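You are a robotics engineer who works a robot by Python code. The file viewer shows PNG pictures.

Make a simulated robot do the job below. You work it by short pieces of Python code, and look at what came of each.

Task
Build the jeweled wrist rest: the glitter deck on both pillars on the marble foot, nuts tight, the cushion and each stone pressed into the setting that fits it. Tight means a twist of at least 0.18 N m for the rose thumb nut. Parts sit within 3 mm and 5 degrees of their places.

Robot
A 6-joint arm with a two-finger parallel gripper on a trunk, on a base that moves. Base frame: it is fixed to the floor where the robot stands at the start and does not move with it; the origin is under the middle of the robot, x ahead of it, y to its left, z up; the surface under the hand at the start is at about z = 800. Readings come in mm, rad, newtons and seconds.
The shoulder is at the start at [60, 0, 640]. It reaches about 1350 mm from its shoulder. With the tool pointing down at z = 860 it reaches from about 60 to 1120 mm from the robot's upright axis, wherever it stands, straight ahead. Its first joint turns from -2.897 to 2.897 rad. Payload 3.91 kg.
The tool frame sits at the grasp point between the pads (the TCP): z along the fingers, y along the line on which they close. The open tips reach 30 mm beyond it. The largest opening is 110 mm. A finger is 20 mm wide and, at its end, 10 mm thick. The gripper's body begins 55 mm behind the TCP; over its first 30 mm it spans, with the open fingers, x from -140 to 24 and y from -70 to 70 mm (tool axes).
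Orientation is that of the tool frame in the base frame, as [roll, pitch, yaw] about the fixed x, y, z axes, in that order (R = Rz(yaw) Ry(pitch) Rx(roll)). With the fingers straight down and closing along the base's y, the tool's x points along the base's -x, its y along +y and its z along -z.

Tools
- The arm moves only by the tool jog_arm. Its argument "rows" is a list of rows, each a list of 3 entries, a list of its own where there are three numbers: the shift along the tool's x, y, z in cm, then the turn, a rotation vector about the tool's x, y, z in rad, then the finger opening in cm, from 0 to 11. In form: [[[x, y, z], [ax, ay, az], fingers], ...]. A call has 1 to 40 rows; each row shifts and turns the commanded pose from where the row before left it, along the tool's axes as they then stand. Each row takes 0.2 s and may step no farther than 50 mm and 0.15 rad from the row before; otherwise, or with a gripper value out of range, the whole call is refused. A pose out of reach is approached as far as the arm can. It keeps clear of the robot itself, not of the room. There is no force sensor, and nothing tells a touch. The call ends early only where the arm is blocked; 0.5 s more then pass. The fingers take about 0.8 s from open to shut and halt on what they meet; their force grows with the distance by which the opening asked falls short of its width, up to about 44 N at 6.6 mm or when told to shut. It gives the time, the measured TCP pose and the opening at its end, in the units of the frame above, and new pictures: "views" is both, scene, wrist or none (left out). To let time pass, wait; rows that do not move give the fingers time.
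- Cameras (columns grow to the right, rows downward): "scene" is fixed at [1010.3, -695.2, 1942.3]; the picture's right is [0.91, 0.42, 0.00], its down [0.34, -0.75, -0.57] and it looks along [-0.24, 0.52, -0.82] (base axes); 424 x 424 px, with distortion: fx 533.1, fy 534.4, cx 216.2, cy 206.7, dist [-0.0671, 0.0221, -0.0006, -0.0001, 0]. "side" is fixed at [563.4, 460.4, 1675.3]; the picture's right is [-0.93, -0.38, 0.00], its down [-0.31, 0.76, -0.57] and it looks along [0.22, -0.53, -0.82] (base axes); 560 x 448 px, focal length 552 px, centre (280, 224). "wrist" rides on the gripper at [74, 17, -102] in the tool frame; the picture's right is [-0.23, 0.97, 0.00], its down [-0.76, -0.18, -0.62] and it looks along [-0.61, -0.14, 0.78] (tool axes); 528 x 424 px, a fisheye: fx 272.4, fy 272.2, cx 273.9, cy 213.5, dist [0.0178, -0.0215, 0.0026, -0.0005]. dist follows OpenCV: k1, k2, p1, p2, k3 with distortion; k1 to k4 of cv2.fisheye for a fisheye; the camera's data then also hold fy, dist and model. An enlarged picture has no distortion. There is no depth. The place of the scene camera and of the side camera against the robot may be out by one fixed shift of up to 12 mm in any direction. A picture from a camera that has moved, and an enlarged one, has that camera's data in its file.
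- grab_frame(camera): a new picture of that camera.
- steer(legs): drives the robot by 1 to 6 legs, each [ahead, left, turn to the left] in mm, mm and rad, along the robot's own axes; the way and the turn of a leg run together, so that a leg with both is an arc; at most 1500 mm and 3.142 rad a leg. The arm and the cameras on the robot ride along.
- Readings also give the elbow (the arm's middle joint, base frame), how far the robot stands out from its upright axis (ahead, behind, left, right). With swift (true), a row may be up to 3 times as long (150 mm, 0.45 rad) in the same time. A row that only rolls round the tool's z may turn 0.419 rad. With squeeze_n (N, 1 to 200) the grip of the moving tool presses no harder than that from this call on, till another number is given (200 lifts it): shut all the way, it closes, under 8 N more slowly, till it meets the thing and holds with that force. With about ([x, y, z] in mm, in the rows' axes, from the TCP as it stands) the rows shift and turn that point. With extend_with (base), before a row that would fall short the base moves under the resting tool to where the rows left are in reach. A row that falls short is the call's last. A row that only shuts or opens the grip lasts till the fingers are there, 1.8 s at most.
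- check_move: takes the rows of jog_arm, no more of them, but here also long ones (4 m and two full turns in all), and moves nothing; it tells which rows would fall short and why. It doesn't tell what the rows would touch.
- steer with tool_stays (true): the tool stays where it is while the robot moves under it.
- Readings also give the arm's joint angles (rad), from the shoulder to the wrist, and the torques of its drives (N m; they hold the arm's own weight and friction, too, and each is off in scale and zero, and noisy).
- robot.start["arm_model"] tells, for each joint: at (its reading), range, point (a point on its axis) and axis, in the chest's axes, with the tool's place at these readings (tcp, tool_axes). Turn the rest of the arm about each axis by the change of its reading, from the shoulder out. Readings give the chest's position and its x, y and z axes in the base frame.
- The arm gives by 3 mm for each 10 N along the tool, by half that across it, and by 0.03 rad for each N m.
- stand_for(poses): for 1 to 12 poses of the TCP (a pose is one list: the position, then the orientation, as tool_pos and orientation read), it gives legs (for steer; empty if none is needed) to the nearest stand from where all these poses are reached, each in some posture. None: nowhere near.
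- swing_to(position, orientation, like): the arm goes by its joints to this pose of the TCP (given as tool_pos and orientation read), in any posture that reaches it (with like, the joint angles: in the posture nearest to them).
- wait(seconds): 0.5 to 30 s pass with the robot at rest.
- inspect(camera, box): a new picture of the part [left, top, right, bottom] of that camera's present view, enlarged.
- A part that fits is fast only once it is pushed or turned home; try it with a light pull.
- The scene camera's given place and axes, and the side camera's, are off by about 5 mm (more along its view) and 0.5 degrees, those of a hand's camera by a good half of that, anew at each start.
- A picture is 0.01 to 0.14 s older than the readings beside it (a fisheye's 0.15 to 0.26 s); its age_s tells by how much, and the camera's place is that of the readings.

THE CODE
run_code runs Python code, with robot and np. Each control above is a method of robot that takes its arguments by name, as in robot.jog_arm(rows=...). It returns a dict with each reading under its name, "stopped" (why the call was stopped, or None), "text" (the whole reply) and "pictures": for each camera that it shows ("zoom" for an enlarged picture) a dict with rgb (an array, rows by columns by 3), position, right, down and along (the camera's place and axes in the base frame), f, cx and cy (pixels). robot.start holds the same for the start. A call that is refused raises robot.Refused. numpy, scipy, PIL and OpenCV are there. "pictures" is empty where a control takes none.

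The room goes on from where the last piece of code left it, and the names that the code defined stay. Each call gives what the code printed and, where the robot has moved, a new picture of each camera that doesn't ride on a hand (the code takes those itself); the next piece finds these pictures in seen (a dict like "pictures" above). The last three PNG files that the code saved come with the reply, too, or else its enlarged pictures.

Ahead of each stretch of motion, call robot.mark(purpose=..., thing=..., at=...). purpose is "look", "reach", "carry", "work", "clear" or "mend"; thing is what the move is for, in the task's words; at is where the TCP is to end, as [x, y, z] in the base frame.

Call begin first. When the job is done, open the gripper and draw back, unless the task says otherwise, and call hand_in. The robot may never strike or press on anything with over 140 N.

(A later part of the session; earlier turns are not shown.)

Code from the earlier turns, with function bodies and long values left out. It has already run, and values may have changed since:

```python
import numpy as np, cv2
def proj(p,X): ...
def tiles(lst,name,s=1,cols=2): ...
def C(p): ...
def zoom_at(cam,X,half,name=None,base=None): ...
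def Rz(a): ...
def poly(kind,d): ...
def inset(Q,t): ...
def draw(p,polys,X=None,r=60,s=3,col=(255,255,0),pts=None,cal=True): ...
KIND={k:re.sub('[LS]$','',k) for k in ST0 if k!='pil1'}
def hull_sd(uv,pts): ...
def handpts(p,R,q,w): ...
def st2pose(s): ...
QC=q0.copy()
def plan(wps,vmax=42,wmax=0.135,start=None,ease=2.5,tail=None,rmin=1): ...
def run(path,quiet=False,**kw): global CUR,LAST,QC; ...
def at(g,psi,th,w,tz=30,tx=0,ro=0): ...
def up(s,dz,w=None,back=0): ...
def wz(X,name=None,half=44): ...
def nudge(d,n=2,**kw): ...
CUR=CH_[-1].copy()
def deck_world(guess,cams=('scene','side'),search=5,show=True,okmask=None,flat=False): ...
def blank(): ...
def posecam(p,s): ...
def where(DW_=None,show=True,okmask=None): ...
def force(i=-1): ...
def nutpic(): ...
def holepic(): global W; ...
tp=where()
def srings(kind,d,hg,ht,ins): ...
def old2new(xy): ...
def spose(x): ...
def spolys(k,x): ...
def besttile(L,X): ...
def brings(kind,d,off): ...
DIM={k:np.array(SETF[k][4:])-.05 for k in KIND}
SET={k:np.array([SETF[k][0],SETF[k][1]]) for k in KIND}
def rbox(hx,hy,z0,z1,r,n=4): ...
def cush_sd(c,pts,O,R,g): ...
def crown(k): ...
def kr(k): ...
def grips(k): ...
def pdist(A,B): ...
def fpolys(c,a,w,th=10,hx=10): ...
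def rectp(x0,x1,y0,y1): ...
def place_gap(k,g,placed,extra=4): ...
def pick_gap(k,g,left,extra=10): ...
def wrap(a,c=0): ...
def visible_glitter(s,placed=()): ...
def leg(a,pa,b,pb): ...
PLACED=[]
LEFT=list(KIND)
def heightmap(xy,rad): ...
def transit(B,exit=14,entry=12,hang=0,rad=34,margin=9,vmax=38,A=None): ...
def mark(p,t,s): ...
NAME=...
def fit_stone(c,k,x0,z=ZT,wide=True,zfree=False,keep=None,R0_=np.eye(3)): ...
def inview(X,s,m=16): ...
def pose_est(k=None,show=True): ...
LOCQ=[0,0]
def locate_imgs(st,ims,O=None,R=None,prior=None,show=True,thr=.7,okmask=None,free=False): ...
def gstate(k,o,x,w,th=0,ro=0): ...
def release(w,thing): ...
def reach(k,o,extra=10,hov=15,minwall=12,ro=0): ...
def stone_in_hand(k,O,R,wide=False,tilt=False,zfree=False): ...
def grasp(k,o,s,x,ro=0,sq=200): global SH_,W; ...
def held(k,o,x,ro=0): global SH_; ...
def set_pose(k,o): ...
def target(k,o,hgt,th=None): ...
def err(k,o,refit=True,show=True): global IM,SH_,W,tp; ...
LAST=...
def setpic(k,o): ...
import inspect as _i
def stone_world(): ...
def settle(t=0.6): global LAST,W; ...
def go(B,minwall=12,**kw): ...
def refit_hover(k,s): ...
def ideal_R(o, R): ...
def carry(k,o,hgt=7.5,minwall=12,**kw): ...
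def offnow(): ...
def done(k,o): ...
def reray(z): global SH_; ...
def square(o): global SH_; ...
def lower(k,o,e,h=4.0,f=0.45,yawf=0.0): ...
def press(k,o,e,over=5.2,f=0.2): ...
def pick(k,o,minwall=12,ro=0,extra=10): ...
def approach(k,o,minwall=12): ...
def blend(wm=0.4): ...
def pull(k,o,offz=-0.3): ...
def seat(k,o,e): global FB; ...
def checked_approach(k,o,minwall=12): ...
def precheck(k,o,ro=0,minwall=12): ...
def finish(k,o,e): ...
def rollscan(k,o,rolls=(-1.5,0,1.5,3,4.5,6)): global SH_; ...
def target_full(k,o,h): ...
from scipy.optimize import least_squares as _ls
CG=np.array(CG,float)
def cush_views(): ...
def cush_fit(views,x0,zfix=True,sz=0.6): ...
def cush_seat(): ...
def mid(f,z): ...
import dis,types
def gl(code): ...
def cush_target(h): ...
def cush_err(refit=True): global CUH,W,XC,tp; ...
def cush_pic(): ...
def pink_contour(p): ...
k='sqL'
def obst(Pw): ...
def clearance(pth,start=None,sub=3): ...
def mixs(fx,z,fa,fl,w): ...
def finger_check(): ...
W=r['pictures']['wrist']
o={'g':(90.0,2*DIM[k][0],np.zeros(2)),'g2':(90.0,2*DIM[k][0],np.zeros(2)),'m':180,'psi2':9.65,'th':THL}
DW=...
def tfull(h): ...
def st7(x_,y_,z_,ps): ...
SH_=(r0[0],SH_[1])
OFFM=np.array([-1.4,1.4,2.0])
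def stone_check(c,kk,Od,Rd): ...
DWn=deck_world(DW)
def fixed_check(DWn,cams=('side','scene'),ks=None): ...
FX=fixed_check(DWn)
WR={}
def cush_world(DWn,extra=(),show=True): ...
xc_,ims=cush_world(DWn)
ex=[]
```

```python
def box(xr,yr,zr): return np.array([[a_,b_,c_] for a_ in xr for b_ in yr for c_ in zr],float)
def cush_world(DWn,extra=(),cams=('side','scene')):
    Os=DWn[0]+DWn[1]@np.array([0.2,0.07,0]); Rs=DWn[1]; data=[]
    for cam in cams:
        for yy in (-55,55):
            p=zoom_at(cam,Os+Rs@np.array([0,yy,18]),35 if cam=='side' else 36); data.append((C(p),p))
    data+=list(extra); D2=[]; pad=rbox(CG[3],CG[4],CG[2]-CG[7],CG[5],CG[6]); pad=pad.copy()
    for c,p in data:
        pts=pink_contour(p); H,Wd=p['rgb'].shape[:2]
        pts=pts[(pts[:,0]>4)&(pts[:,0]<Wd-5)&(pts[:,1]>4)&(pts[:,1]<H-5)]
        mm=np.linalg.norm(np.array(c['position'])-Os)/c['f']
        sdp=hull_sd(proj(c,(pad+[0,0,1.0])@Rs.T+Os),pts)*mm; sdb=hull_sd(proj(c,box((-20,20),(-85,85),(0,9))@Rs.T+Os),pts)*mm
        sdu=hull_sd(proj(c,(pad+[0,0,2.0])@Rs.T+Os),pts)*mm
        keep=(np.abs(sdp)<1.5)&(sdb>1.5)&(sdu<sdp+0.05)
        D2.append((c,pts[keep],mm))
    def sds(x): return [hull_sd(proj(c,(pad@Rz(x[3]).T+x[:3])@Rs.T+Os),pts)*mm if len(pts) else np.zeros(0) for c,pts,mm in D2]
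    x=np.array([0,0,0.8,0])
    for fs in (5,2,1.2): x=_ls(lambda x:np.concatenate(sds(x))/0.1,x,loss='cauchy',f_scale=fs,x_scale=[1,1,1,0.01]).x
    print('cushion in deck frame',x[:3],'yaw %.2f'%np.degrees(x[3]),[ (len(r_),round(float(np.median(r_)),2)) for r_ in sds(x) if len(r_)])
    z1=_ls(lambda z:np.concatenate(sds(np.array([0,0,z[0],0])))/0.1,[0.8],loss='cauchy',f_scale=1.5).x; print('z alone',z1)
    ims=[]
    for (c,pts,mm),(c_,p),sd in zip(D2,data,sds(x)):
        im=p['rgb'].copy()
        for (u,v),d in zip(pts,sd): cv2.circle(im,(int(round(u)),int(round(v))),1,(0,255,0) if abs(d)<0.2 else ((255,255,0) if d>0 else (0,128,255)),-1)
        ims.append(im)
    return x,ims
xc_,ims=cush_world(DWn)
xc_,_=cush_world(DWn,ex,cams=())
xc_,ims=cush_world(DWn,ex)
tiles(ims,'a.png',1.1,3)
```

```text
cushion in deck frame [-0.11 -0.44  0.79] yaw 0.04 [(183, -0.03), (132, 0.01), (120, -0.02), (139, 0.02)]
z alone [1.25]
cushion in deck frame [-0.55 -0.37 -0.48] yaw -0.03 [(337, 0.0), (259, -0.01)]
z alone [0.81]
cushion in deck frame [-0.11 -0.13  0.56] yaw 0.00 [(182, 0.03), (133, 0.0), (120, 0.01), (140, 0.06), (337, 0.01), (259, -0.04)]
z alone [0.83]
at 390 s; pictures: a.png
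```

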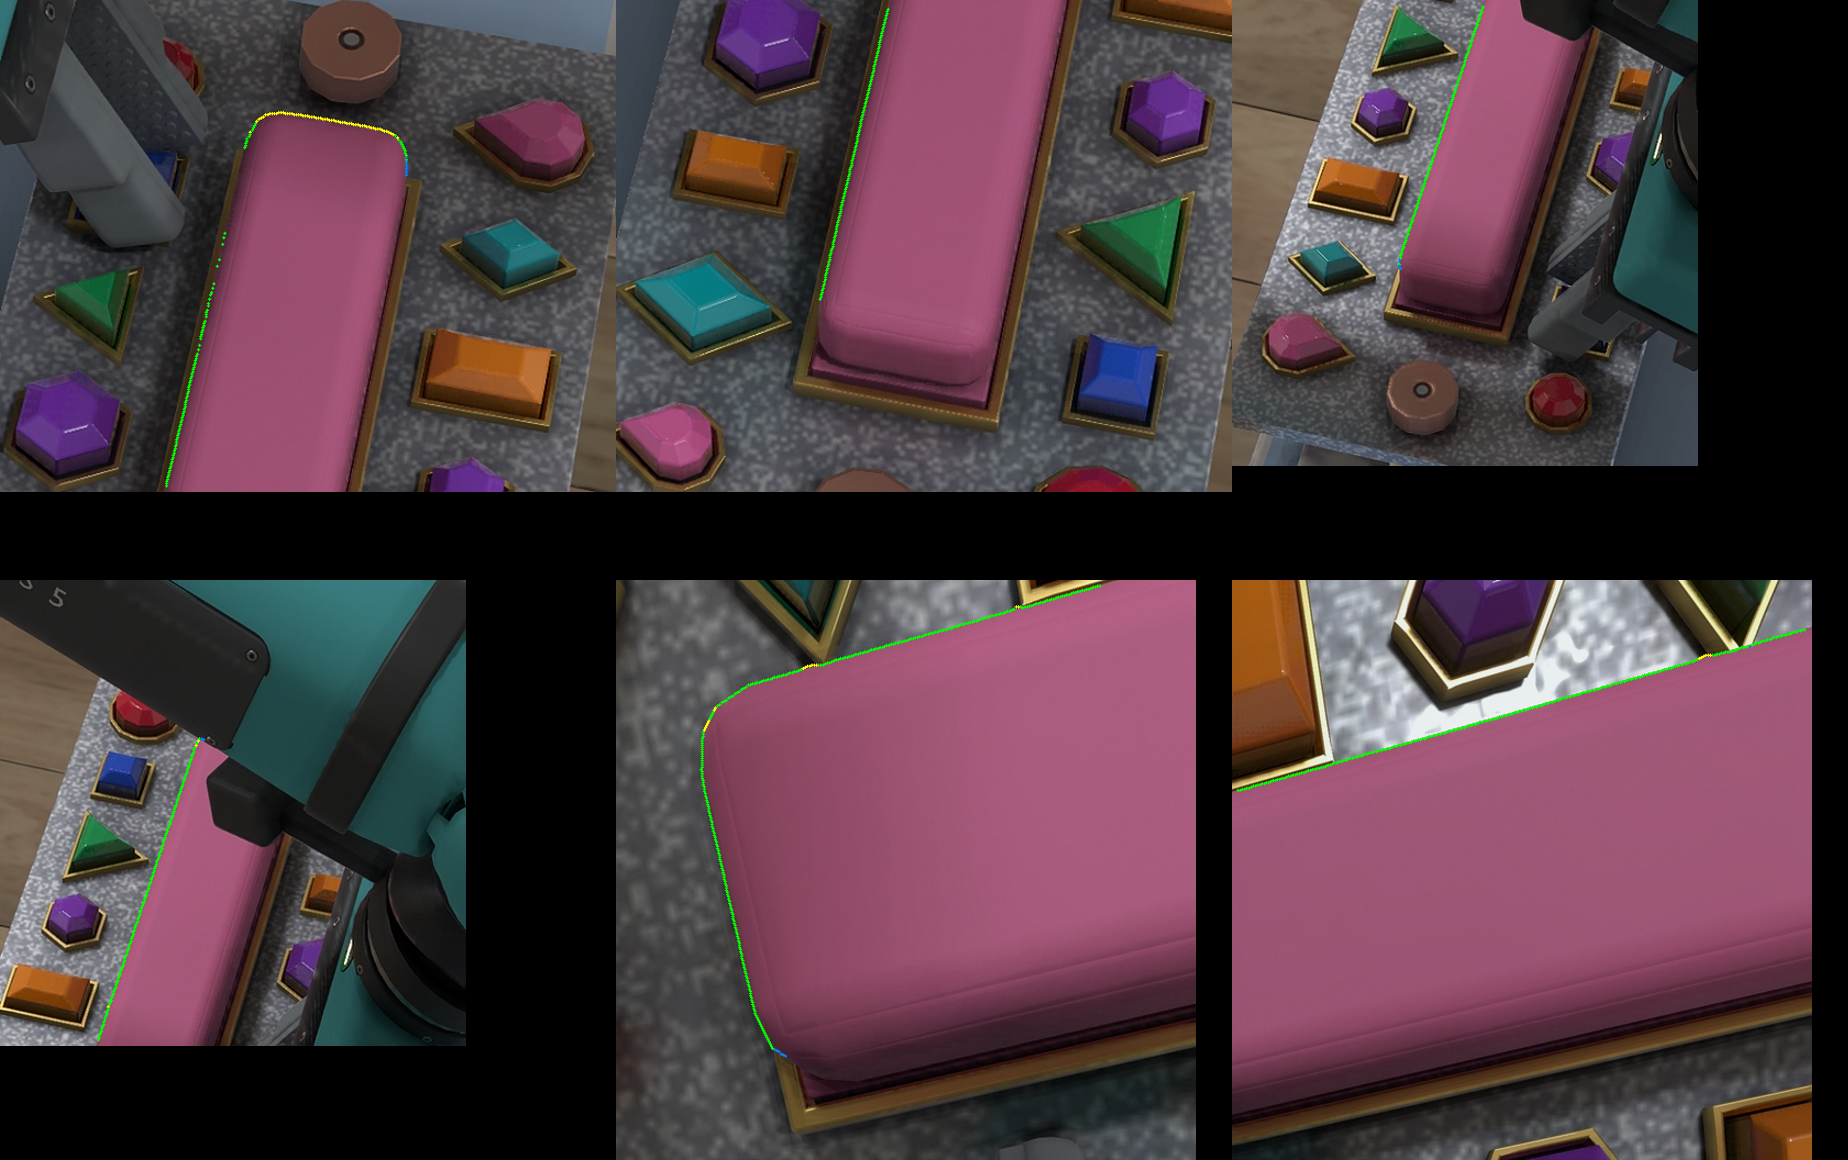

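```python
p_,R_=st2pose(np.array([0,0,0,180,0,0,0.])); b_,f2=handpts(p_,R_,QC,0); Ft=f2@R_
print(np.unique(np.round(np.abs(Ft[:,1:]*[1,1]),1),axis=0), np.unique(np.round(Ft[:,2],1)))
others=lambda kk:[q_ for q_ in SET if q_!=kk]
def cushgap(kk,g,extra,th=14):
    a=np.radians(g[0]); u=np.array([np.cos(a),np.sin(a)]); v=np.array([-u[1],u[0]]); c=SET[kk]+g[2]; m=1e9
    for sg in (1,-1):
        for t in (0,th):
            for q_ in np.linspace(-10,10,5):
                pnt=c+sg*u*(g[1]/2+extra/2+t)+v*q_; d=np.abs(pnt-[0.2,0.07])-[20.1,85.1]; m=min(m,np.linalg.norm(np.maximum(d,0))+min(d.max(),0))
    return m
for kk in ('hexL','dropS','sqS'):
    for g in grips(kk):
        print(kk,'dir %.1f w %.1f'%(g[0],g[1]),g[2],'psi %.1f / %.1f'%(wrap(g[0]-90+9.9),wrap(g[0]+90+9.9)),'gap %.1f'%place_gap(kk,g,others(kk),extra=6),'cushion %.1f'%cushgap(kk,g,6))
X=np.array([0,15,18.]); O_,R_=st2pose(tp)
a=zoom_at('side',O_+R_@X,35)
ln=[np.array([[-10,9.65+t,z_],[10,9.65+t,z_]])@R_.T+O_ for t,z_ in ((10,30),(10,10),(14,10),(14,0))]
tiles([draw(a,ln,X=O_+R_@X,r=130,s=3)],'a.png',1,1)
```

```text
[[ 0.  10.3]
 [ 0.  12. ]
 [ 0.  18. ]
 [ 0.  24. ]
 [ 0.  30. ]
 [ 0.  32.7]
 [ 0.  55. ]
 [ 3.3 12. ]
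 [ 3.3 18. ]
 [ 3.3 24. ]
 [ 3.3 30. ]
 [ 5.  10.3]
 [ 5.  12. ]
 [ 5.  32.7]
 [ 5.  55. ]
 [ 6.7 12. ]
 [ 6.7 18. ]
 [ 6.7 24. ]
 [ 6.7 30. ]
 [10.  10.3]
 [10.  12. ]
 [10.  18. ]
 [10.  24. ]
 [10.  30. ]
 [10.  32.7]
 [10.  55. ]
 [15.  10.3]
 [15.  12. ]
 [15.  32.7]
 [15.  55. ]] [-55.  -32.7 -10.3  12.   18.   24.   30. ]
hexL dir 60.0 w 22.3 [-0. -0.] psi -20.1 / 159.9 gap 1.6 cushion 5.2
hexL dir 240.0 w 22.3 [-0. -0.] psi 159.9 / -20.1 gap 1.6 cushion 5.2
hexL dir 120.0 w 22.3 [-0.  0.] psi 39.9 / -140.1 gap 3.8 cushion 5.2
hexL dir 300.0 w 22.3 [-0.  0.] psi -140.1 / 39.9 gap 3.8 cushion 5.2
hexL dir 180.0 w 22.3 [0. 0.] psi 99.9 / -80.1 gap 0.3 cushion -0.3
hexL dir 0.0 w 22.3 [0. 0.] psi -80.1 / 99.9 gap 0.3 cushion -0.3
dropS dir 55.4 w 15.1 [ 1.96 -1.56] psi -24.7 / 155.3 gap 2.9 cushion 8.7
dropS dir 235.4 w 15.1 [ 1.96 -1.56] psi 155.3 / -24.7 gap 2.9 cushion 8.7
dropS dir 90.4 w 15.3 [-0.06 -0.02] psi 10.3 / -169.7 gap 4.5 cushion 15.8
dropS dir 270.4 w 15.3 [-0.06 -0.02] psi -169.7 / 10.3 gap 4.5 cushion 15.8
dropS dir 304.6 w 15.1 [1.96 1.56] psi -135.5 / 44.5 gap 5.1 cushion 27.3
dropS dir 124.6 w 15.1 [1.96 1.56] psi 44.5 / -135.5 gap 5.1 cushion 27.3
sqS dir 90.0 w 15.4 [0. 0.] psi 9.9 / -170.1 gap 2.9 cushion 17.9
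sqS dir 270.0 w 15.4 [0. 0.] psi -170.1 / 9.9 gap 2.9 cushion 17.9
sqS dir 180.0 w 15.4 [ 0. -0.] psi 99.9 / -80.1 gap 3.9 cushion 3.3
sqS dir 0.0 w 15.4 [ 0. -0.] psi -80.1 / 99.9 gap 3.9 cushion 3.3
at 390 s; pictures: a.png
```

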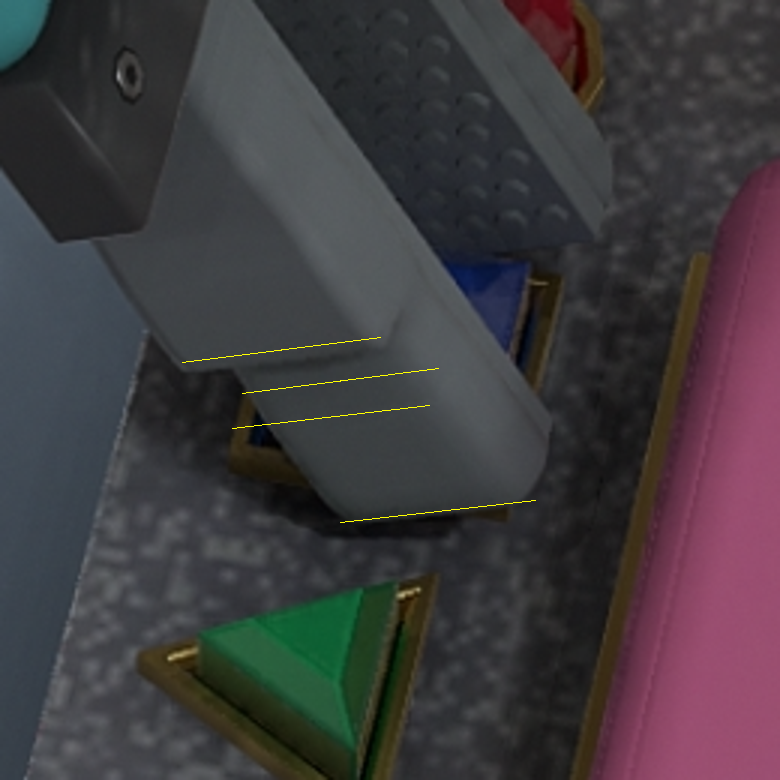

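```python
mark('work',NAME[k],tfull(0.4))
nudge([-0.2,0.35,-3.4],2,quiet=True)
e=err(k,o,refit=False)
assert abs(e[2]-0.57)<0.2
release(o['g'][1]+4,NAME[k]); PLACED.append(k); LEFT.remove(k)
def mk(kk,dirn,psi):
    g=min(grips(kk),key=lambda g:abs(wrap(g[0]-dirn))); return {'g':g,'g2':g,'m':0,'psi2':psi}
def regrip_state(kk,oo,w,tip,hb=1.6):
    yaw=np.degrees(np.arctan2(DW[1][1,0],DW[1][0,0])); psi=yaw+oo['g'][0]-90; psi=oo['psi2']+((psi-oo['psi2']+90)%180-90)
    return at(DW[0]+DW[1]@np.r_[SET[kk]+oo['g'][2],hb+tip],psi,0,w)
k='hexL'; o=mk(k,120,39.9)
G=regrip_state(k,o,o['g'][1]+6,4.8); H=G.copy(); H[2]+=10; H[:3]-=OFFM; H[3]-=0.2; H[5]=-0.05
A=CUR.copy()
def corner(s): O_,R_=st2pose(s); return O_+R_@np.array([0,0,30.])
def via(f,fa,dz,w):
    c=corner(A)+(corner(H)-corner(A))*f; c[2]=max(corner(A)[2],corner(H)[2]-10)+dz
    return at(c,A[3]+(H[3]-A[3])*fa,A[4]*(1-fa),w,ro=-0.05)
S1=up(A,9); S2=up(A,17)
pth=np.vstack([[S1],plan([S2,via(0.4,0.45,20,26),via(0.85,0.95,17,H[6]),H],vmax=22,start=S1)])
C_=clearance(pth); print(np.round(C_,1))
for p in pth:
    O_,R_=st2pose(p+np.r_[OFFM,0,0,0,0]); tips=np.array([[a_,b_*(p[6]/2+t_),30] for a_ in (-10,10) for b_ in (1,-1) for t_ in (0,10)])@R_.T+O_; D=(tips-DW[0])@DW[1]
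    print('tips z %.1f x %.1f..%.1f y %.0f..%.0f'%(D[:,2].min(),D[:,0].min(),D[:,0].max(),D[:,1].min(),D[:,1].max()))
blank()
```

```text
err [-0.02 -0.    0.57] yaw -0.0 off [-1.02  0.5   3.1   0.26] F [-1.3   2.57  1.86] inhand d [0. 0.] 0.0 sc 0.0 [341, 0.01]
[[765.9 -61.  904.8   9.7  27.   -0.1  24.3  72.   -8.2 145.7  -0.2]
 [765.9 -61.  909.3   9.7  27.   -0.1  24.3  79.5  -0.7 145.7  -0.2]
 [764.6 -56.2 915.3  11.9  25.1  -0.1  24.6  80.1   4.2 146.   -0.3]
 [761.6 -45.4 917.1  16.8  20.6  -0.1  25.2  87.5   8.7 148.   -0.3]
 [758.4 -34.  918.   22.1  15.9  -0.1  25.8  87.6  10.1 153.2  -0.4]
 [755.4 -23.9 917.9  27.4  11.1  -0.   26.6  81.6  10.7 161.2  -0.5]
 [752.5 -14.8 917.4  32.7   6.3  -0.   27.5  78.7  -6.  171.4  -0.6]
 [749.6  -4.4 916.4  37.6   1.9  -0.   28.3  76.7  -8.  183.3  -0.7]
 [748.2   5.4 910.6  39.5   0.2  -0.   28.3  71.  -14.  192.9  -0.7]
 [748.    8.2 907.1  39.7   0.   -0.   28.3  67.4 -17.6 196.   -0.7]]
tips z 12.8 x 31.4..49.4 y -93..-49
tips z 17.3 x 31.4..49.4 y -93..-49
tips z 23.2 x 31.0..50.6 y -89..-44
tips z 24.8 x 29.9..53.9 y -80..-33
tips z 25.7 x 29.0..57.5 y -69..-21
tips z 25.8 x 28.1..60.8 y -60..-9
tips z 25.8 x 27.3..64.0 y -50..1
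tips z 25.3 x 26.7..66.9 y -39..13
tips z 19.9 x 27.2..68.5 y -29..23
tips z 16.4 x 27.5..68.9 y -26..26
at 391 s; pictures: scene, side, a.png
```

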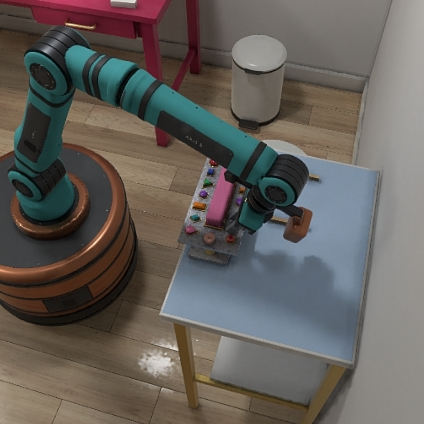

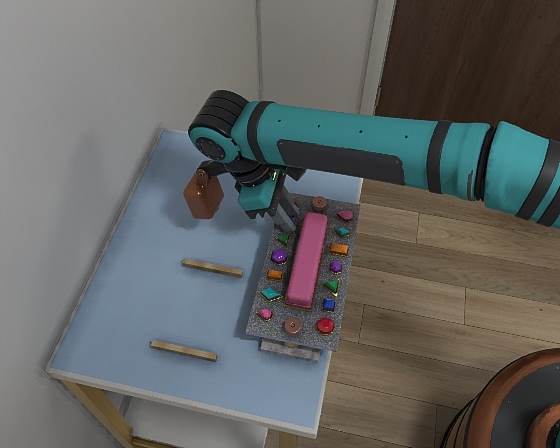

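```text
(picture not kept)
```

```python
mark('mend',NAME[k],G)
r=run(pth,quiet=True); print(r['stopped']); settle()
def wcheck(ks):
    for kk in ks:
        X=DW[0]+DW[1]@np.r_[SET[kk][:2],6]
        try:
            d,sl,dy,sc,xx=stone_check(posecam(wz(X),tp),kk,*DW)
            print('  wrist %-6s shift'%kk,np.round(d,2),'per mm',np.round(sl,2),'-> dz %.2f cross %.2f'%(d@sl/(sl@sl),(sl[0]*d[1]-sl[1]*d[0])/np.linalg.norm(sl)),'yaw %.1f sc %.2f'%(dy,sc))
        except Exception as ex: print(kk,'--',ex)
def hover_measure(k,hb=1.6):
    global tp
    tp=where(show=False); print('off',tp[:4]-CUR[:4],LOCQ)
    X=DW[0]+DW[1]@np.r_[SET[k],hb]; yaw=np.arctan2(DW[1][1,0],DW[1][0,0])
    c=posecam(wz(X+[0,0,6]),tp); r=fit_stone(c,k,np.r_[X[:2],yaw],z=X[2],wide=False); x=r[0][:3]
    print(k,'in bezel',(np.r_[x[:2]-X[:2],0]@DW[1])[:2],'yaw %.1f sc %.2f'%(np.degrees(x[2]-yaw),r[1]))
    return x,draw(c,[np.r_[x[:2],X[2]]+np.array(q_)@Rz(x[2]).T for q_ in kr(k)[1:]],X=X+[0,0,5],r=230,s=1.1,cal=False)
x,im=hover_measure(k)
wcheck(['sqL','triS','recS'])
FX=fixed_check(DW,('side',),['sqL','rndS','triS'])
for kk,v in FX.items(): print(kk,v[0],v[1],'dz %.2f sc %.1f'%(v[0]@v[1]/(v[1]@v[1]),v[3]))
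tiles([im,W['rgb']],'a.png',1.2,2)
```

```text
None
off [-1.13  0.42  2.85  0.1 ] [343, 0.01]
hexL in bezel [ 0.35 -0.37] yaw -0.3 sc 1.60
  wrist sqL    shift [-0.22  0.14] per mm [ 0.5  -0.38] -> dz -0.41 cross -0.01 yaw 0.2 sc 1.25
  wrist triS   shift [0.02 0.03] per mm [ 0.5  -0.12] -> dz 0.02 cross 0.04 yaw -0.4 sc 1.50
  wrist recS   shift [-0.4  0. ] per mm [0.5 0.4] -> dz -0.49 cross 0.25 yaw 1.1 sc 0.95
('side', 'sqL') [-0.54  0.75] [ 0.13 -0.69] dz -1.19 sc 0.2
('side', 'rndS') [ 0.98 -0.17] [ 0.13 -0.74] dz 0.45 sc 0.1
('side', 'triS') [ 9.47 25.41] [ 0.13 -0.65] dz -35.04 sc 0.6
at 394 s; pictures: scene, side, a.png
```

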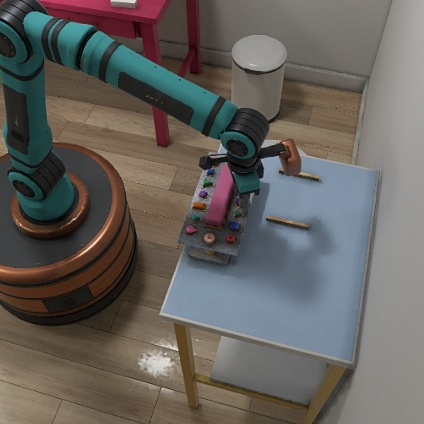

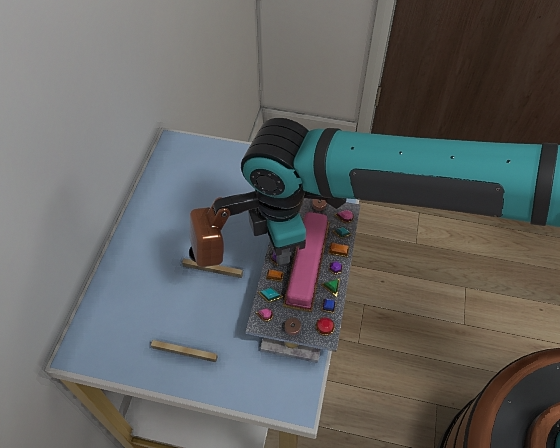

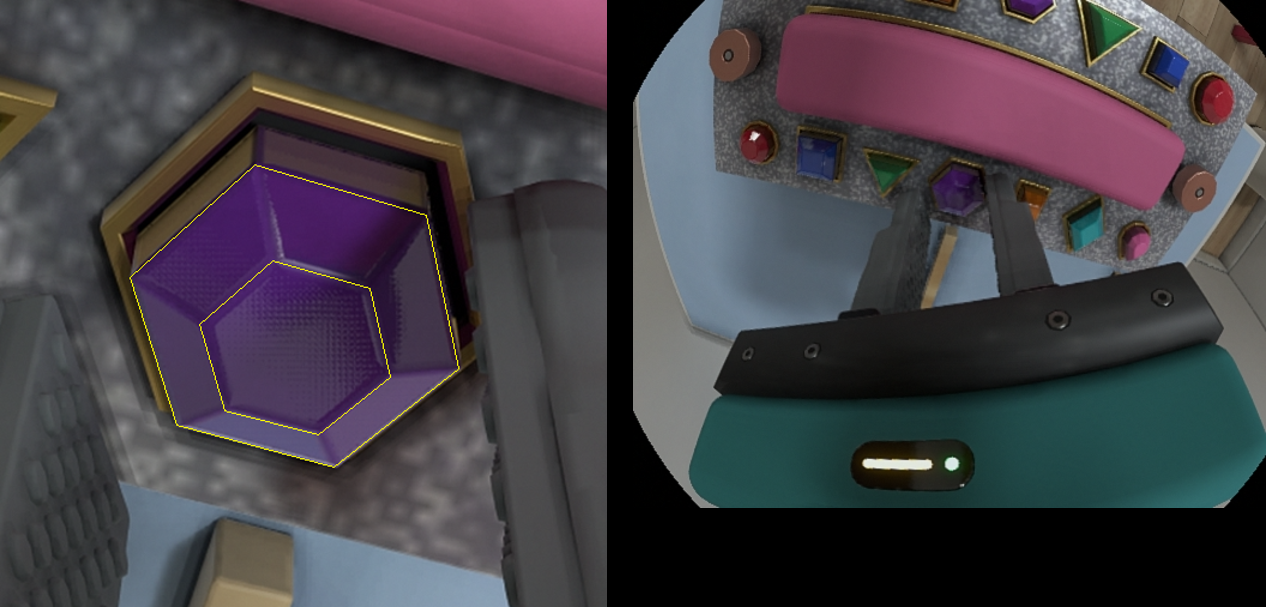

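```python
def regrip(k,o,x,hb=1.6,tip=4.7):
    global SH_,W,tp
    X=np.r_[x[:2],DW[0][2]+hb]; gc=X+Rz(x[2])@np.r_[o['g'][2],0]
    G=regrip_state(k,o,CUR[6],tip,hb); 
    cen=DW[0]+DW[1]@np.r_[SET[k]+o['g'][2],0]
    G[:2]=0.5*gc[:2]+0.5*cen[:2]
    Bc=G.copy(); Bc[:3]-=0.55*offnow()+0.45*OFFM; Bc[3]-=0.2; Bc[5]=-0.05
    w1=CUR+(Bc-CUR)*np.array([0.9,0.9,0.5,1,1,1,1])
    run(np.array([w1,Bc,up(Bc,0,w=0)]),quiet=True,squeeze_n=200)
    W=robot.grab_frame(camera='wrist')['pictures']['wrist']; tp=where(show=False)
    O_,R_=st2pose(tp); O=R_.T@(X-O_); R=ideal_R(o,R_.T@Rz(x[2]))[0]; O[1]-=(O+R@np.r_[o['g'][2],0])[1]+0.05
    r=stone_in_hand(k,O,R); print('w',LAST['grip_width'],'F',force(),'off',offnow(),'prior',O,'fit',r[0],'yaw %.1f sc %.2f'%(ideal_R(o,r[1])[1],r[3]))
    SH_=(r[0] if np.abs(r[0]-O).max()<0.7 else O,R)
    return r[4]
im=regrip(k,o,x)
e=err(k,o,refit=False)
def liftclear(k,o,e,h=4.6):
    of=offnow(); d=np.r_[-(e[:2]-(of[:2]-OFFM[:2])*0.5),(h-e[2])+of[2]-0.3]
    nudge(list(d),2,quiet=True)
    return err(k,o,refit=False)
if abs(LAST['grip_width']-(o['g'][1]-1.1))<0.6: e=liftclear(k,o,e)
tiles([im,setpic(k,o)],'a.png',1.2,2)
```

```text
w 21.3 F [-2.14  1.16  0.07] off [-0.86  0.39  1.75] prior [-0.12 -0.05 33.99] fit [ 0.02 -0.13 33.99] yaw 0.5 sc 1.26
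err [ 0.66 -0.83  1.59] yaw 0.3 off [-0.86  0.39  1.75  0.51] F [-2.14  1.16  0.07] inhand d [0. 0.] 0.0 sc 0.0 [285, 0.01]
err [-0.71 -0.59  4.3 ] yaw 0.4 off [-1.83  0.31  0.    0.58] F [-1.62 -0.46 -0.45] inhand d [0. 0.] 0.0 sc 0.0 [271, 0.01]
at 396 s; pictures: scene, side, a.png
```

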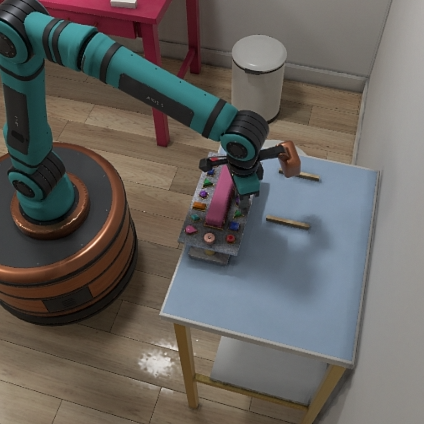

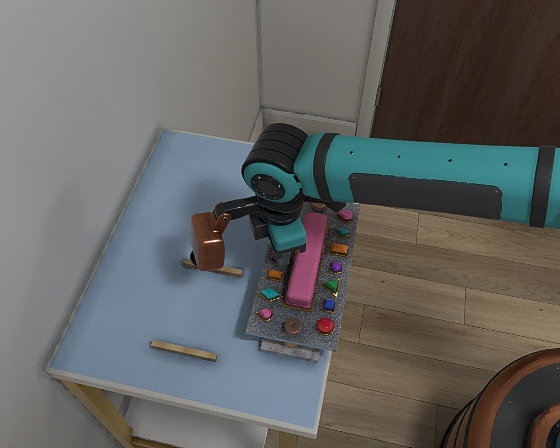

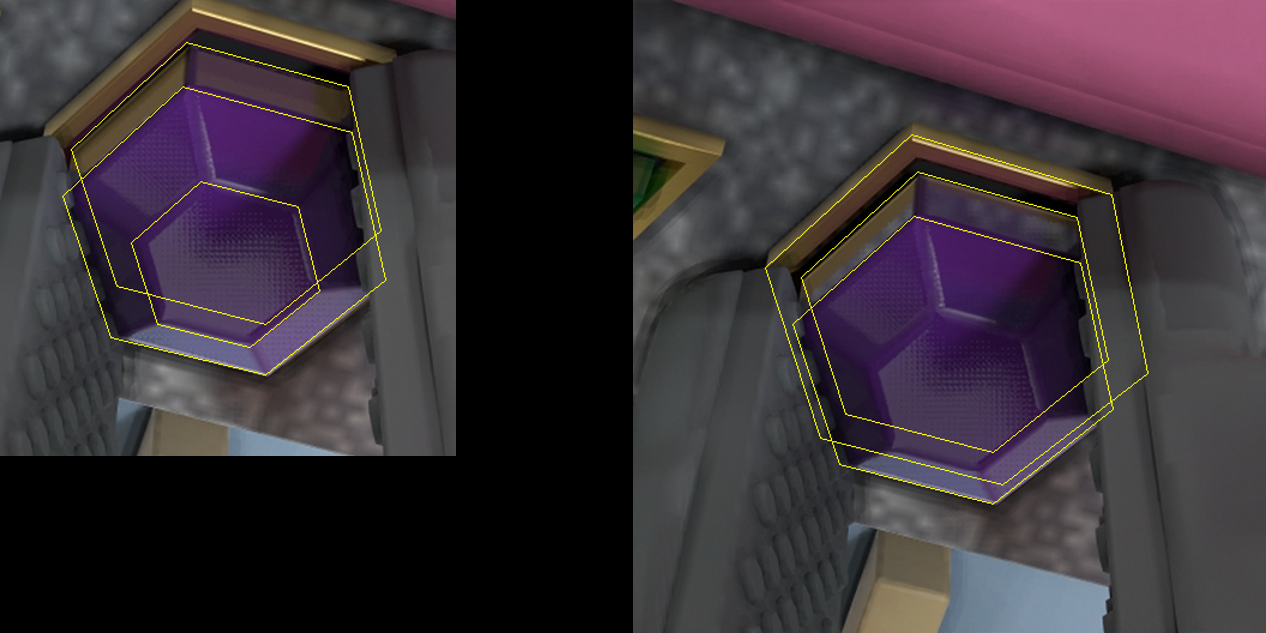

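```python
def repress(k,o,e,offd=(-1.25,0.55),offz=8.3):
    of=offnow(); d=-(e[:2]-(of[:2]-np.array(offd))*0.7); dz=-(e[2]-0.4)+of[2]-offz
    A=CUR.copy(); p1=A.copy(); p1[:2]+=d; p1[2]-=2.5; p1[3]-=0.5*e[3]
    p2=p1.copy(); p2[2]=A[2]+0.65*dz; p3=p1.copy(); p3[2]=A[2]+dz; p3[0]+=0.3
    run(np.array([p1,p2,p3]),quiet=True)
    e1=err(k,o,refit=False)
    if e1[2]>0.95: return e1,False
    F=force()-np.array([-1,0,0]); dxy=(0.08*(F[:2]-np.array([0.3*F[2],0]))).clip(-0.5,0.5)
    nudge([dxy[0],dxy[1],offnow()[2]-2.6],2,quiet=True)
    e2=err(k,o,refit=False); print('moved',e2-e1)
    return e2,np.abs(e2-e1)[:3].max()<0.15
e,ok=repress(k,o,e); print(ok)
tiles([setpic(k,o)],'a.png',1,1)
```

```text
err [ 0.15 -0.17  0.46] yaw -0.1 off [-1.59  0.32  8.36  0.26] F [ 4.24  0.48 15.68] inhand d [0. 0.] 0.0 sc 0.0 [253, 0.01]
err [ 0.16 -0.17  0.45] yaw -0.1 off [-1.55  0.26  2.59  0.29] F [-6.14 -0.35  2.31] inhand d [0. 0.] 0.0 sc 0.0 [266, 0.01]
moved [ 0.01 -0.01 -0.01  0.03]
True
at 398 s; pictures: scene, side, a.png
```

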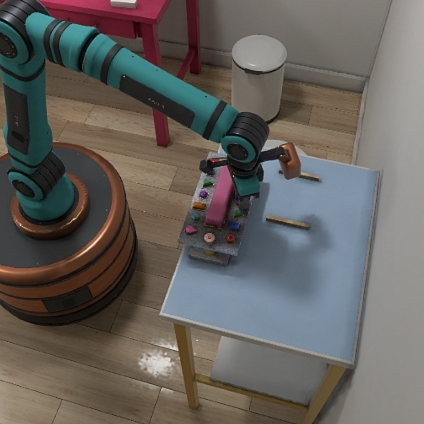

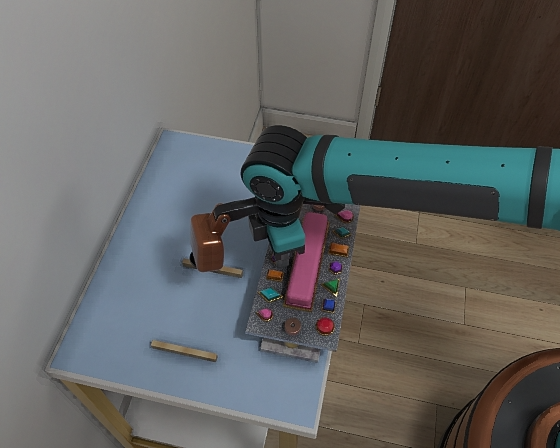

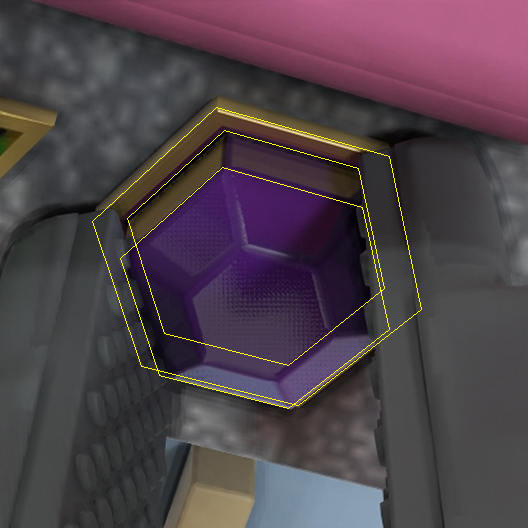

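```python
def letgo(k,o):
    global W,tp
    release(o['g'][1]+4.5,NAME[k])
    W=robot.grab_frame(camera='wrist')['pictures']['wrist']; tp=where(show=False)
    X=DW[0]+DW[1]@np.r_[SET[k][:2],6]
    d,sl,dy,sc,xx=stone_check(posecam(wz(X),tp),k,*DW); dz=d@sl/(sl@sl)
    print('released',k,'shift',d,'dz %.2f sc %.2f'%(dz,sc),'off',offnow()); return dz
def tipreport(pth):
    for p in pth:
        O_,R_=st2pose(p+np.r_[OFFM,0,0,0,0]); tips=np.array([[a_,b_*(p[6]/2+t_),30] for a_ in (-10,10) for b_ in (1,-1) for t_ in (0,10)])@R_.T+O_; D=(tips-DW[0])@DW[1]
        print('psi %.0f tips z %.1f x %.1f..%.1f y %.0f..%.0f'%(p[3],D[:,2].min(),D[:,0].min(),D[:,0].max(),D[:,1].min(),D[:,1].max()))
dz=letgo(k,o)
if dz<0.55:
    k='dropS'; o=mk(k,124.6,44.5)
    G=regrip_state(k,o,o['g'][1]+6,4.8); H=G.copy(); H[2]+=10; H[:3]-=OFFM; H[3]-=0.2; H[5]=-0.05
    A=CUR.copy(); S1=up(A,9); S2=up(A,16)
    def vv(f,z): m=A+(H-A)*f; m[2]=z; return m
    pth=np.vstack([[S1],plan([S2,vv(0.25,A[2]+21),vv(0.75,A[2]+21),vv(0.97,H[2]+4),H],vmax=30,start=S1)])
    tipreport(pth)
    mark('mend',NAME[k],G)
    r=run(pth,quiet=True); print(r['stopped']); settle()
    x,im=hover_measure(k); wcheck(['hexL','rhoL','recS','sqS','rndL'])
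    tiles([im,W['rgb']],'a.png',1.2,2)
```

```text
released hexL shift [ 0.01 -0.04] dz -0.01 sc 1.57 off [-0.78  0.39  2.04]
psi 40 tips z 12.8 x 28.5..69.0 y -24..26
psi 40 tips z 18.6 x 28.5..69.0 y -24..26
psi 40 tips z 23.8 x 28.4..68.9 y -11..39
psi 41 tips z 24.8 x 28.2..68.6 y 15..64
psi 42 tips z 24.8 x 28.1..68.3 y 43..90
psi 43 tips z 24.3 x 28.1..68.0 y 68..114
psi 44 tips z 20.6 x 28.0..67.8 y 83..129
psi 44 tips z 16.4 x 28.0..67.8 y 87..132
None
off [-3.45  0.28  3.23  0.27] [285, 0.02]
dropS in bezel [0.38 0.03] yaw -1.4 sc 1.26
  wrist hexL   shift [ 0.09 -0.06] per mm [ 0.5 -0.6] -> dz 0.13 cross 0.03 yaw -0.4 sc 1.21
  wrist rhoL   shift [-0.06  0.16] per mm [ 0.5  -0.09] -> dz -0.17 cross 0.15 yaw -0.8 sc 1.25
  wrist recS   shift [-0.07  0.24] per mm [ 0.5  -0.35] -> dz -0.32 cross 0.15 yaw 0.3 sc 1.11
  wrist sqS    shift [0. 0.] per mm [-0.18 -0.09] -> dz 0.00 cross 0.00 yaw 0.0 sc 0.00
  wrist rndL   shift [0.   0.16] per mm [-0.18  0.17] -> dz 0.41 cross -0.12 yaw -0.1 sc 0.84
at 401 s; pictures: scene, side, a.png
```

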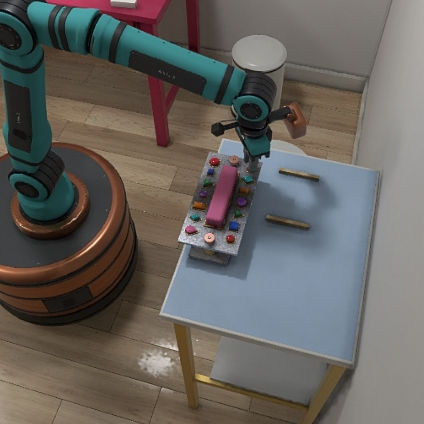

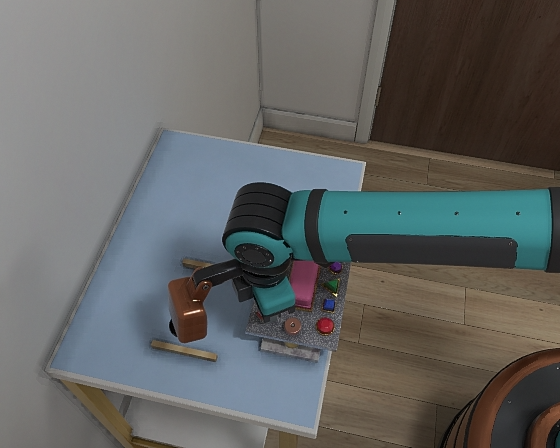

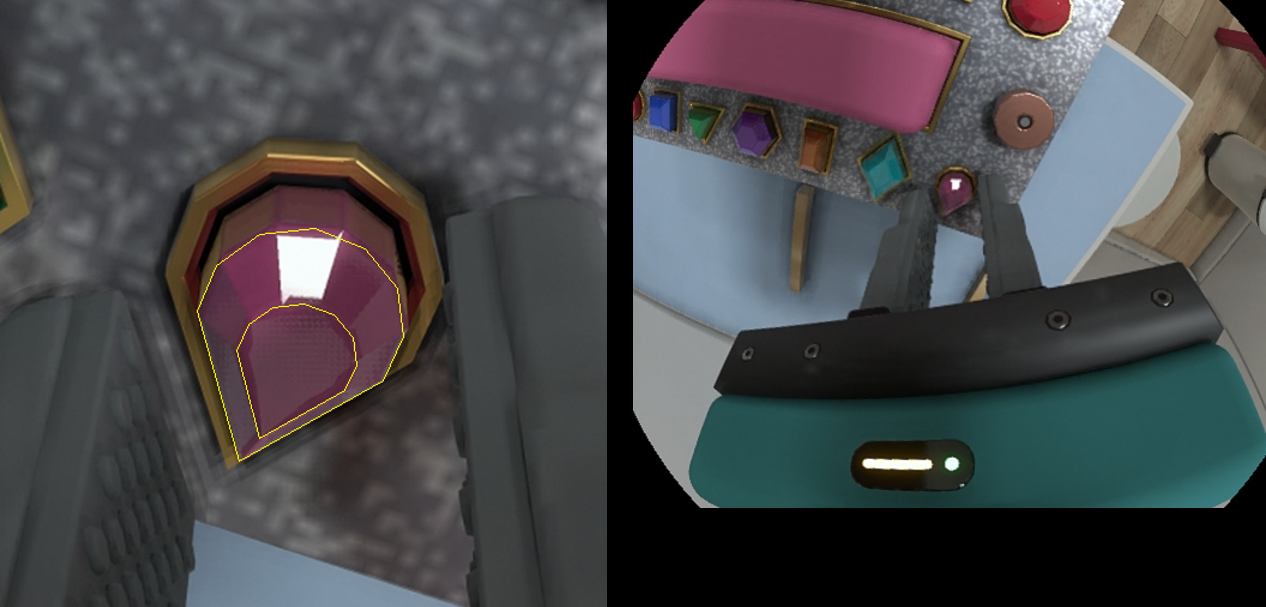

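```python
im=regrip(k,o,x,tip=5.0)
e=err(k,o,refit=False)
if abs(LAST['grip_width']-(o['g'][1]-1.1))<0.6 and SH_[0][2]>33.7: e=liftclear(k,o,e)
tiles([im,setpic(k,o)],'a.png',1.2,2)
```

```text
w 14.0 F [-0.9  -0.24  0.06] off [-2.74  0.47  3.49] prior [ 1.97 -0.22 35.83] fit [ 3.22 -0.64 35.83] yaw 5.3 sc 0.82
err [0.46 0.01 1.58] yaw 0.1 off [-2.73  0.47  3.49  0.27] F [-0.9  -0.24  0.06] inhand d [0. 0.] 0.0 sc 0.0 [233, 0.02]
err [ 0.72 -0.78  5.09] yaw 0.1 off [-1.33  0.14  0.79  0.26] F [-1.51 -0.95 -0.36] inhand d [0. 0.] 0.0 sc 0.0 [254, 0.02]
at 403 s; pictures: scene, side, a.png
```

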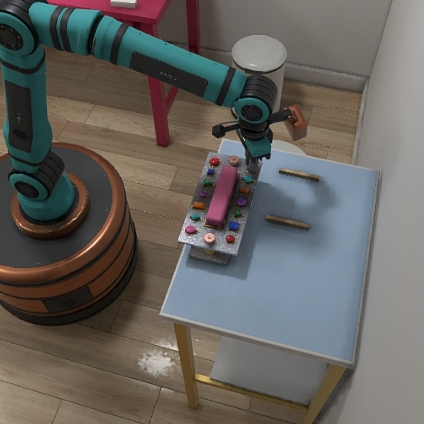

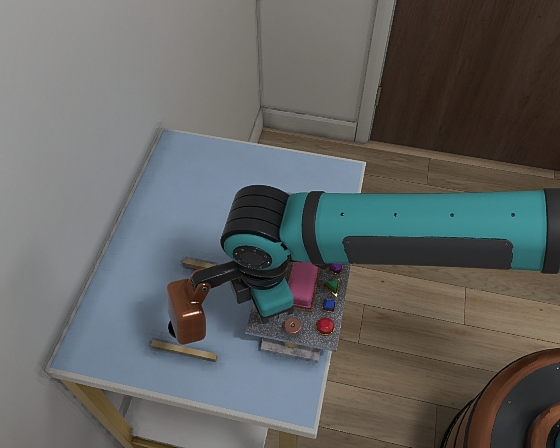

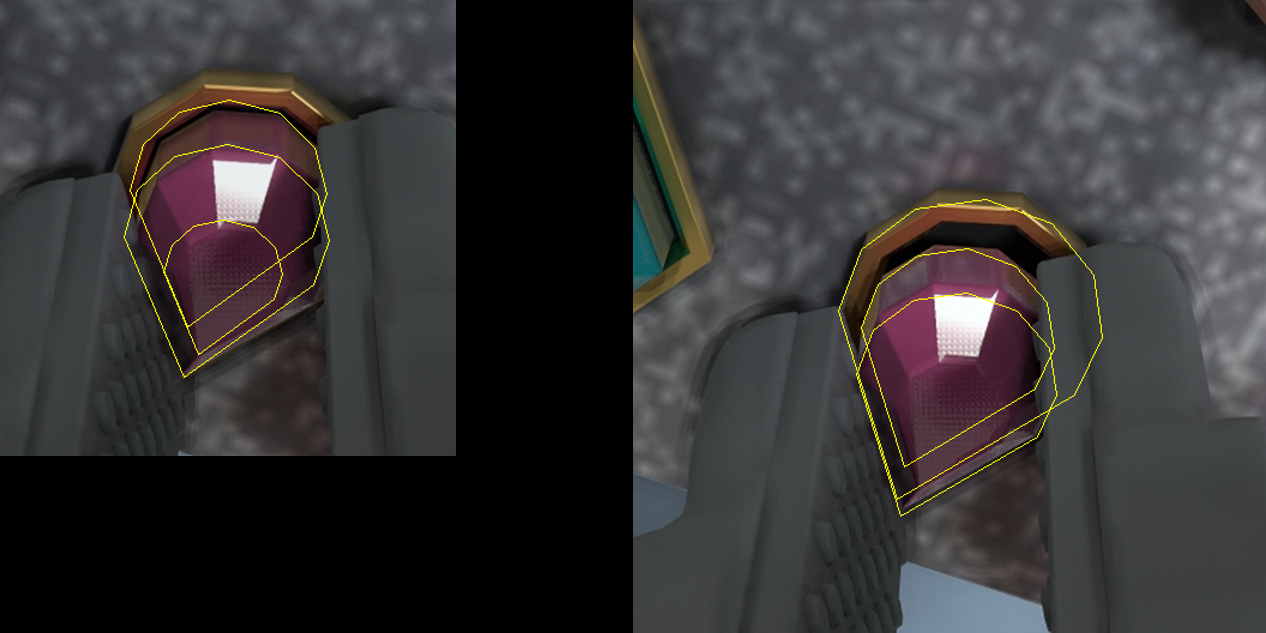

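```python
r=stone_in_hand(k,*SH_); print(r[0],ideal_R(o,r[1])[1],r[3])
SH_=(r[0] if np.abs(r[0]-SH_[0]).max()<0.7 else SH_[0]+[0.3,0.15,0],SH_[1])
e=err(k,o,refit=False)
e,ok=repress(k,o,e,offd=(-1.7,0.5)); print(ok)
tiles([setpic(k,o)],'a.png',1,1)
```

```text
[ 2.44 -0.04 35.83] -0.99119356197774 1.0064218944206569
err [ 0.25 -0.99  5.09] yaw 0.1 off [-1.33  0.14  0.79  0.27] F [-1.51 -0.95 -0.36] inhand d [0. 0.] 0.0 sc 0.0 [253, 0.02]
err [0.21 0.18 0.44] yaw 0.1 off [-1.71  0.56  8.34  0.3 ] F [ 0.36  0.44 14.18] inhand d [0. 0.] 0.0 sc 0.0 [242, 0.02]
err [0.22 0.18 0.44] yaw 0.0 off [-1.44  0.51  2.6   0.28] F [-1.5  -0.36  3.88] inhand d [0. 0.] 0.0 sc 0.0 [243, 0.02]
moved [ 0.    0.   -0.   -0.02]
True
at 405 s; pictures: scene, side, a.png
```

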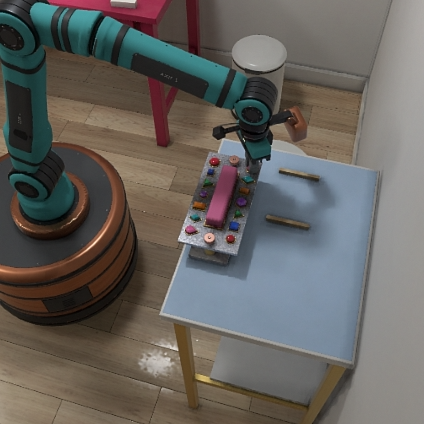

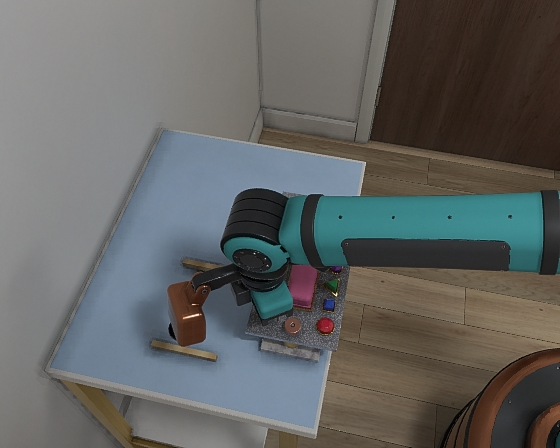

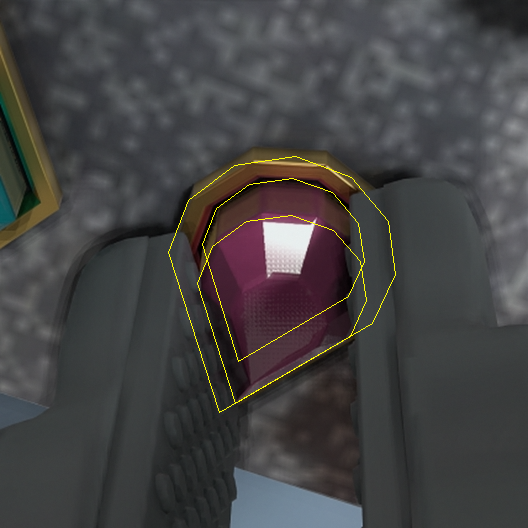

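```python
dz=letgo(k,o)
if dz<0.6:
    k='sqS'; o=mk(k,180,99.9)
    G=regrip_state(k,o,o['g'][1]+6,4.8); H=G.copy(); H[2]+=10; H[:3]-=OFFM; H[3]-=0.2; H[5]=-0.05; print(G)
    A=CUR.copy(); S1=up(A,9); zt=H[2]+30
    def vv(f,z): m=A+(H-A)*f; m[2]=z; return m
    pth=np.vstack([[S1],plan([vv(0,A[2]+18),vv(0.15,zt-5),vv(0.45,zt),vv(0.85,zt-1),vv(0.995,H[2]+20),vv(1,H[2]+8),H],vmax=30,start=S1)])
    def cushclear(pth):
        S=np.vstack([CUR,pth]); m=1e9
        for i in range(1,len(S)):
            for f_ in np.linspace(0,1,5):
                p=S[i-1]+(S[i]-S[i-1])*f_; O_,R_=st2pose(p+np.r_[OFFM,0,0,0,0])
                tips=np.array([[a_,b_*(p[6]/2+t_),z_] for a_ in (-10,0,10) for b_ in (1,-1) for t_,z_ in ((0,30),(10,30),(10,15),(15,0))])@R_.T+O_; D=(tips-DW[0])@DW[1]
                d=np.c_[np.abs(D[:,:2]-[0.2,0.07])-[20.1,85.1],D[:,2]-34.2]; m=min(m,np.linalg.norm(np.maximum(d,0),axis=1).min())
        return m
    tipreport(pth); cc=cushclear(pth); print('cushion clearance %.1f'%cc); assert cc>5
    mark('mend',NAME[k],G)
    r=run(pth,quiet=True); print(r['stopped']); settle()
    x,im=hover_measure(k); wcheck(['dropS','rhoL','recS','hexL','triL','hexS','rndL'])
    tiles([im,W['rgb']],'a.png',1.2,2)
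```

```text
released dropS shift [0.26 0.07] dz 0.49 sc 1.21 off [-1.3   0.51  1.39]
[639.58  64.01 899.1   99.9    0.     0.    21.38]
psi 44 tips z 14.7 x 28.9..67.8 y 89..133
psi 44 tips z 21.4 x 28.9..67.8 y 89..133
psi 48 tips z 34.9 x 22.3..62.5 y 86..130
psi 55 tips z 42.6 x 9.1..51.4 y 82..125
psi 62 tips z 45.4 x -4.5..39.5 y 78..118
psi 69 tips z 46.4 x -17.8..27.2 y 74..112
psi 77 tips z 46.3 x -30.7..14.6 y 71..105
psi 84 tips z 46.0 x -43.2..1.6 y 68..98
psi 91 tips z 45.4 x -55.4..-11.8 y 65..91
psi 98 tips z 39.6 x -66.6..-24.8 y 62..83
psi 100 tips z 23.1 x -68.6..-27.1 y 62..82
psi 100 tips z 16.4 x -68.6..-27.1 y 62..82
cushion clearance 5.6
None
off [-0.22  0.02  0.94  0.25] [166, 0.03]
sqS in bezel [ 0.12 -0.35] yaw 0.5 sc 1.48
  wrist dropS  shift [-0.13  0.  ] per mm [0.81 0.78] -> dz -0.09 cross 0.09 yaw -1.3 sc 1.02
  wrist rhoL   shift [-0.04  0.04] per mm [0.82 0.52] -> dz -0.02 cross 0.06 yaw -0.1 sc 1.05
  wrist recS   shift [0.05 0.05] per mm [0.82 0.26] -> dz 0.07 cross 0.03 yaw 0.2 sc 1.21
  wrist hexL   shift [0.1  0.05] per mm [ 0.82 -0.  ] -> dz 0.12 cross 0.05 yaw -0.4 sc 1.22
  wrist triL   shift [0.08 0.05] per mm [0.12 0.26] -> dz 0.26 cross -0.05 yaw 0.6 sc 1.64
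  wrist hexS   shift [ 0.07 -0.1 ] per mm [ 0.12 -0.  ] -> dz 0.63 cross -0.10 yaw 1.1 sc 1.41
  wrist rndL   shift [ 0.11 -0.12] per mm [0.12 0.78] -> dz -0.13 cross -0.13 yaw -0.3 sc 0.86
at 409 s; pictures: scene, side, a.png
```

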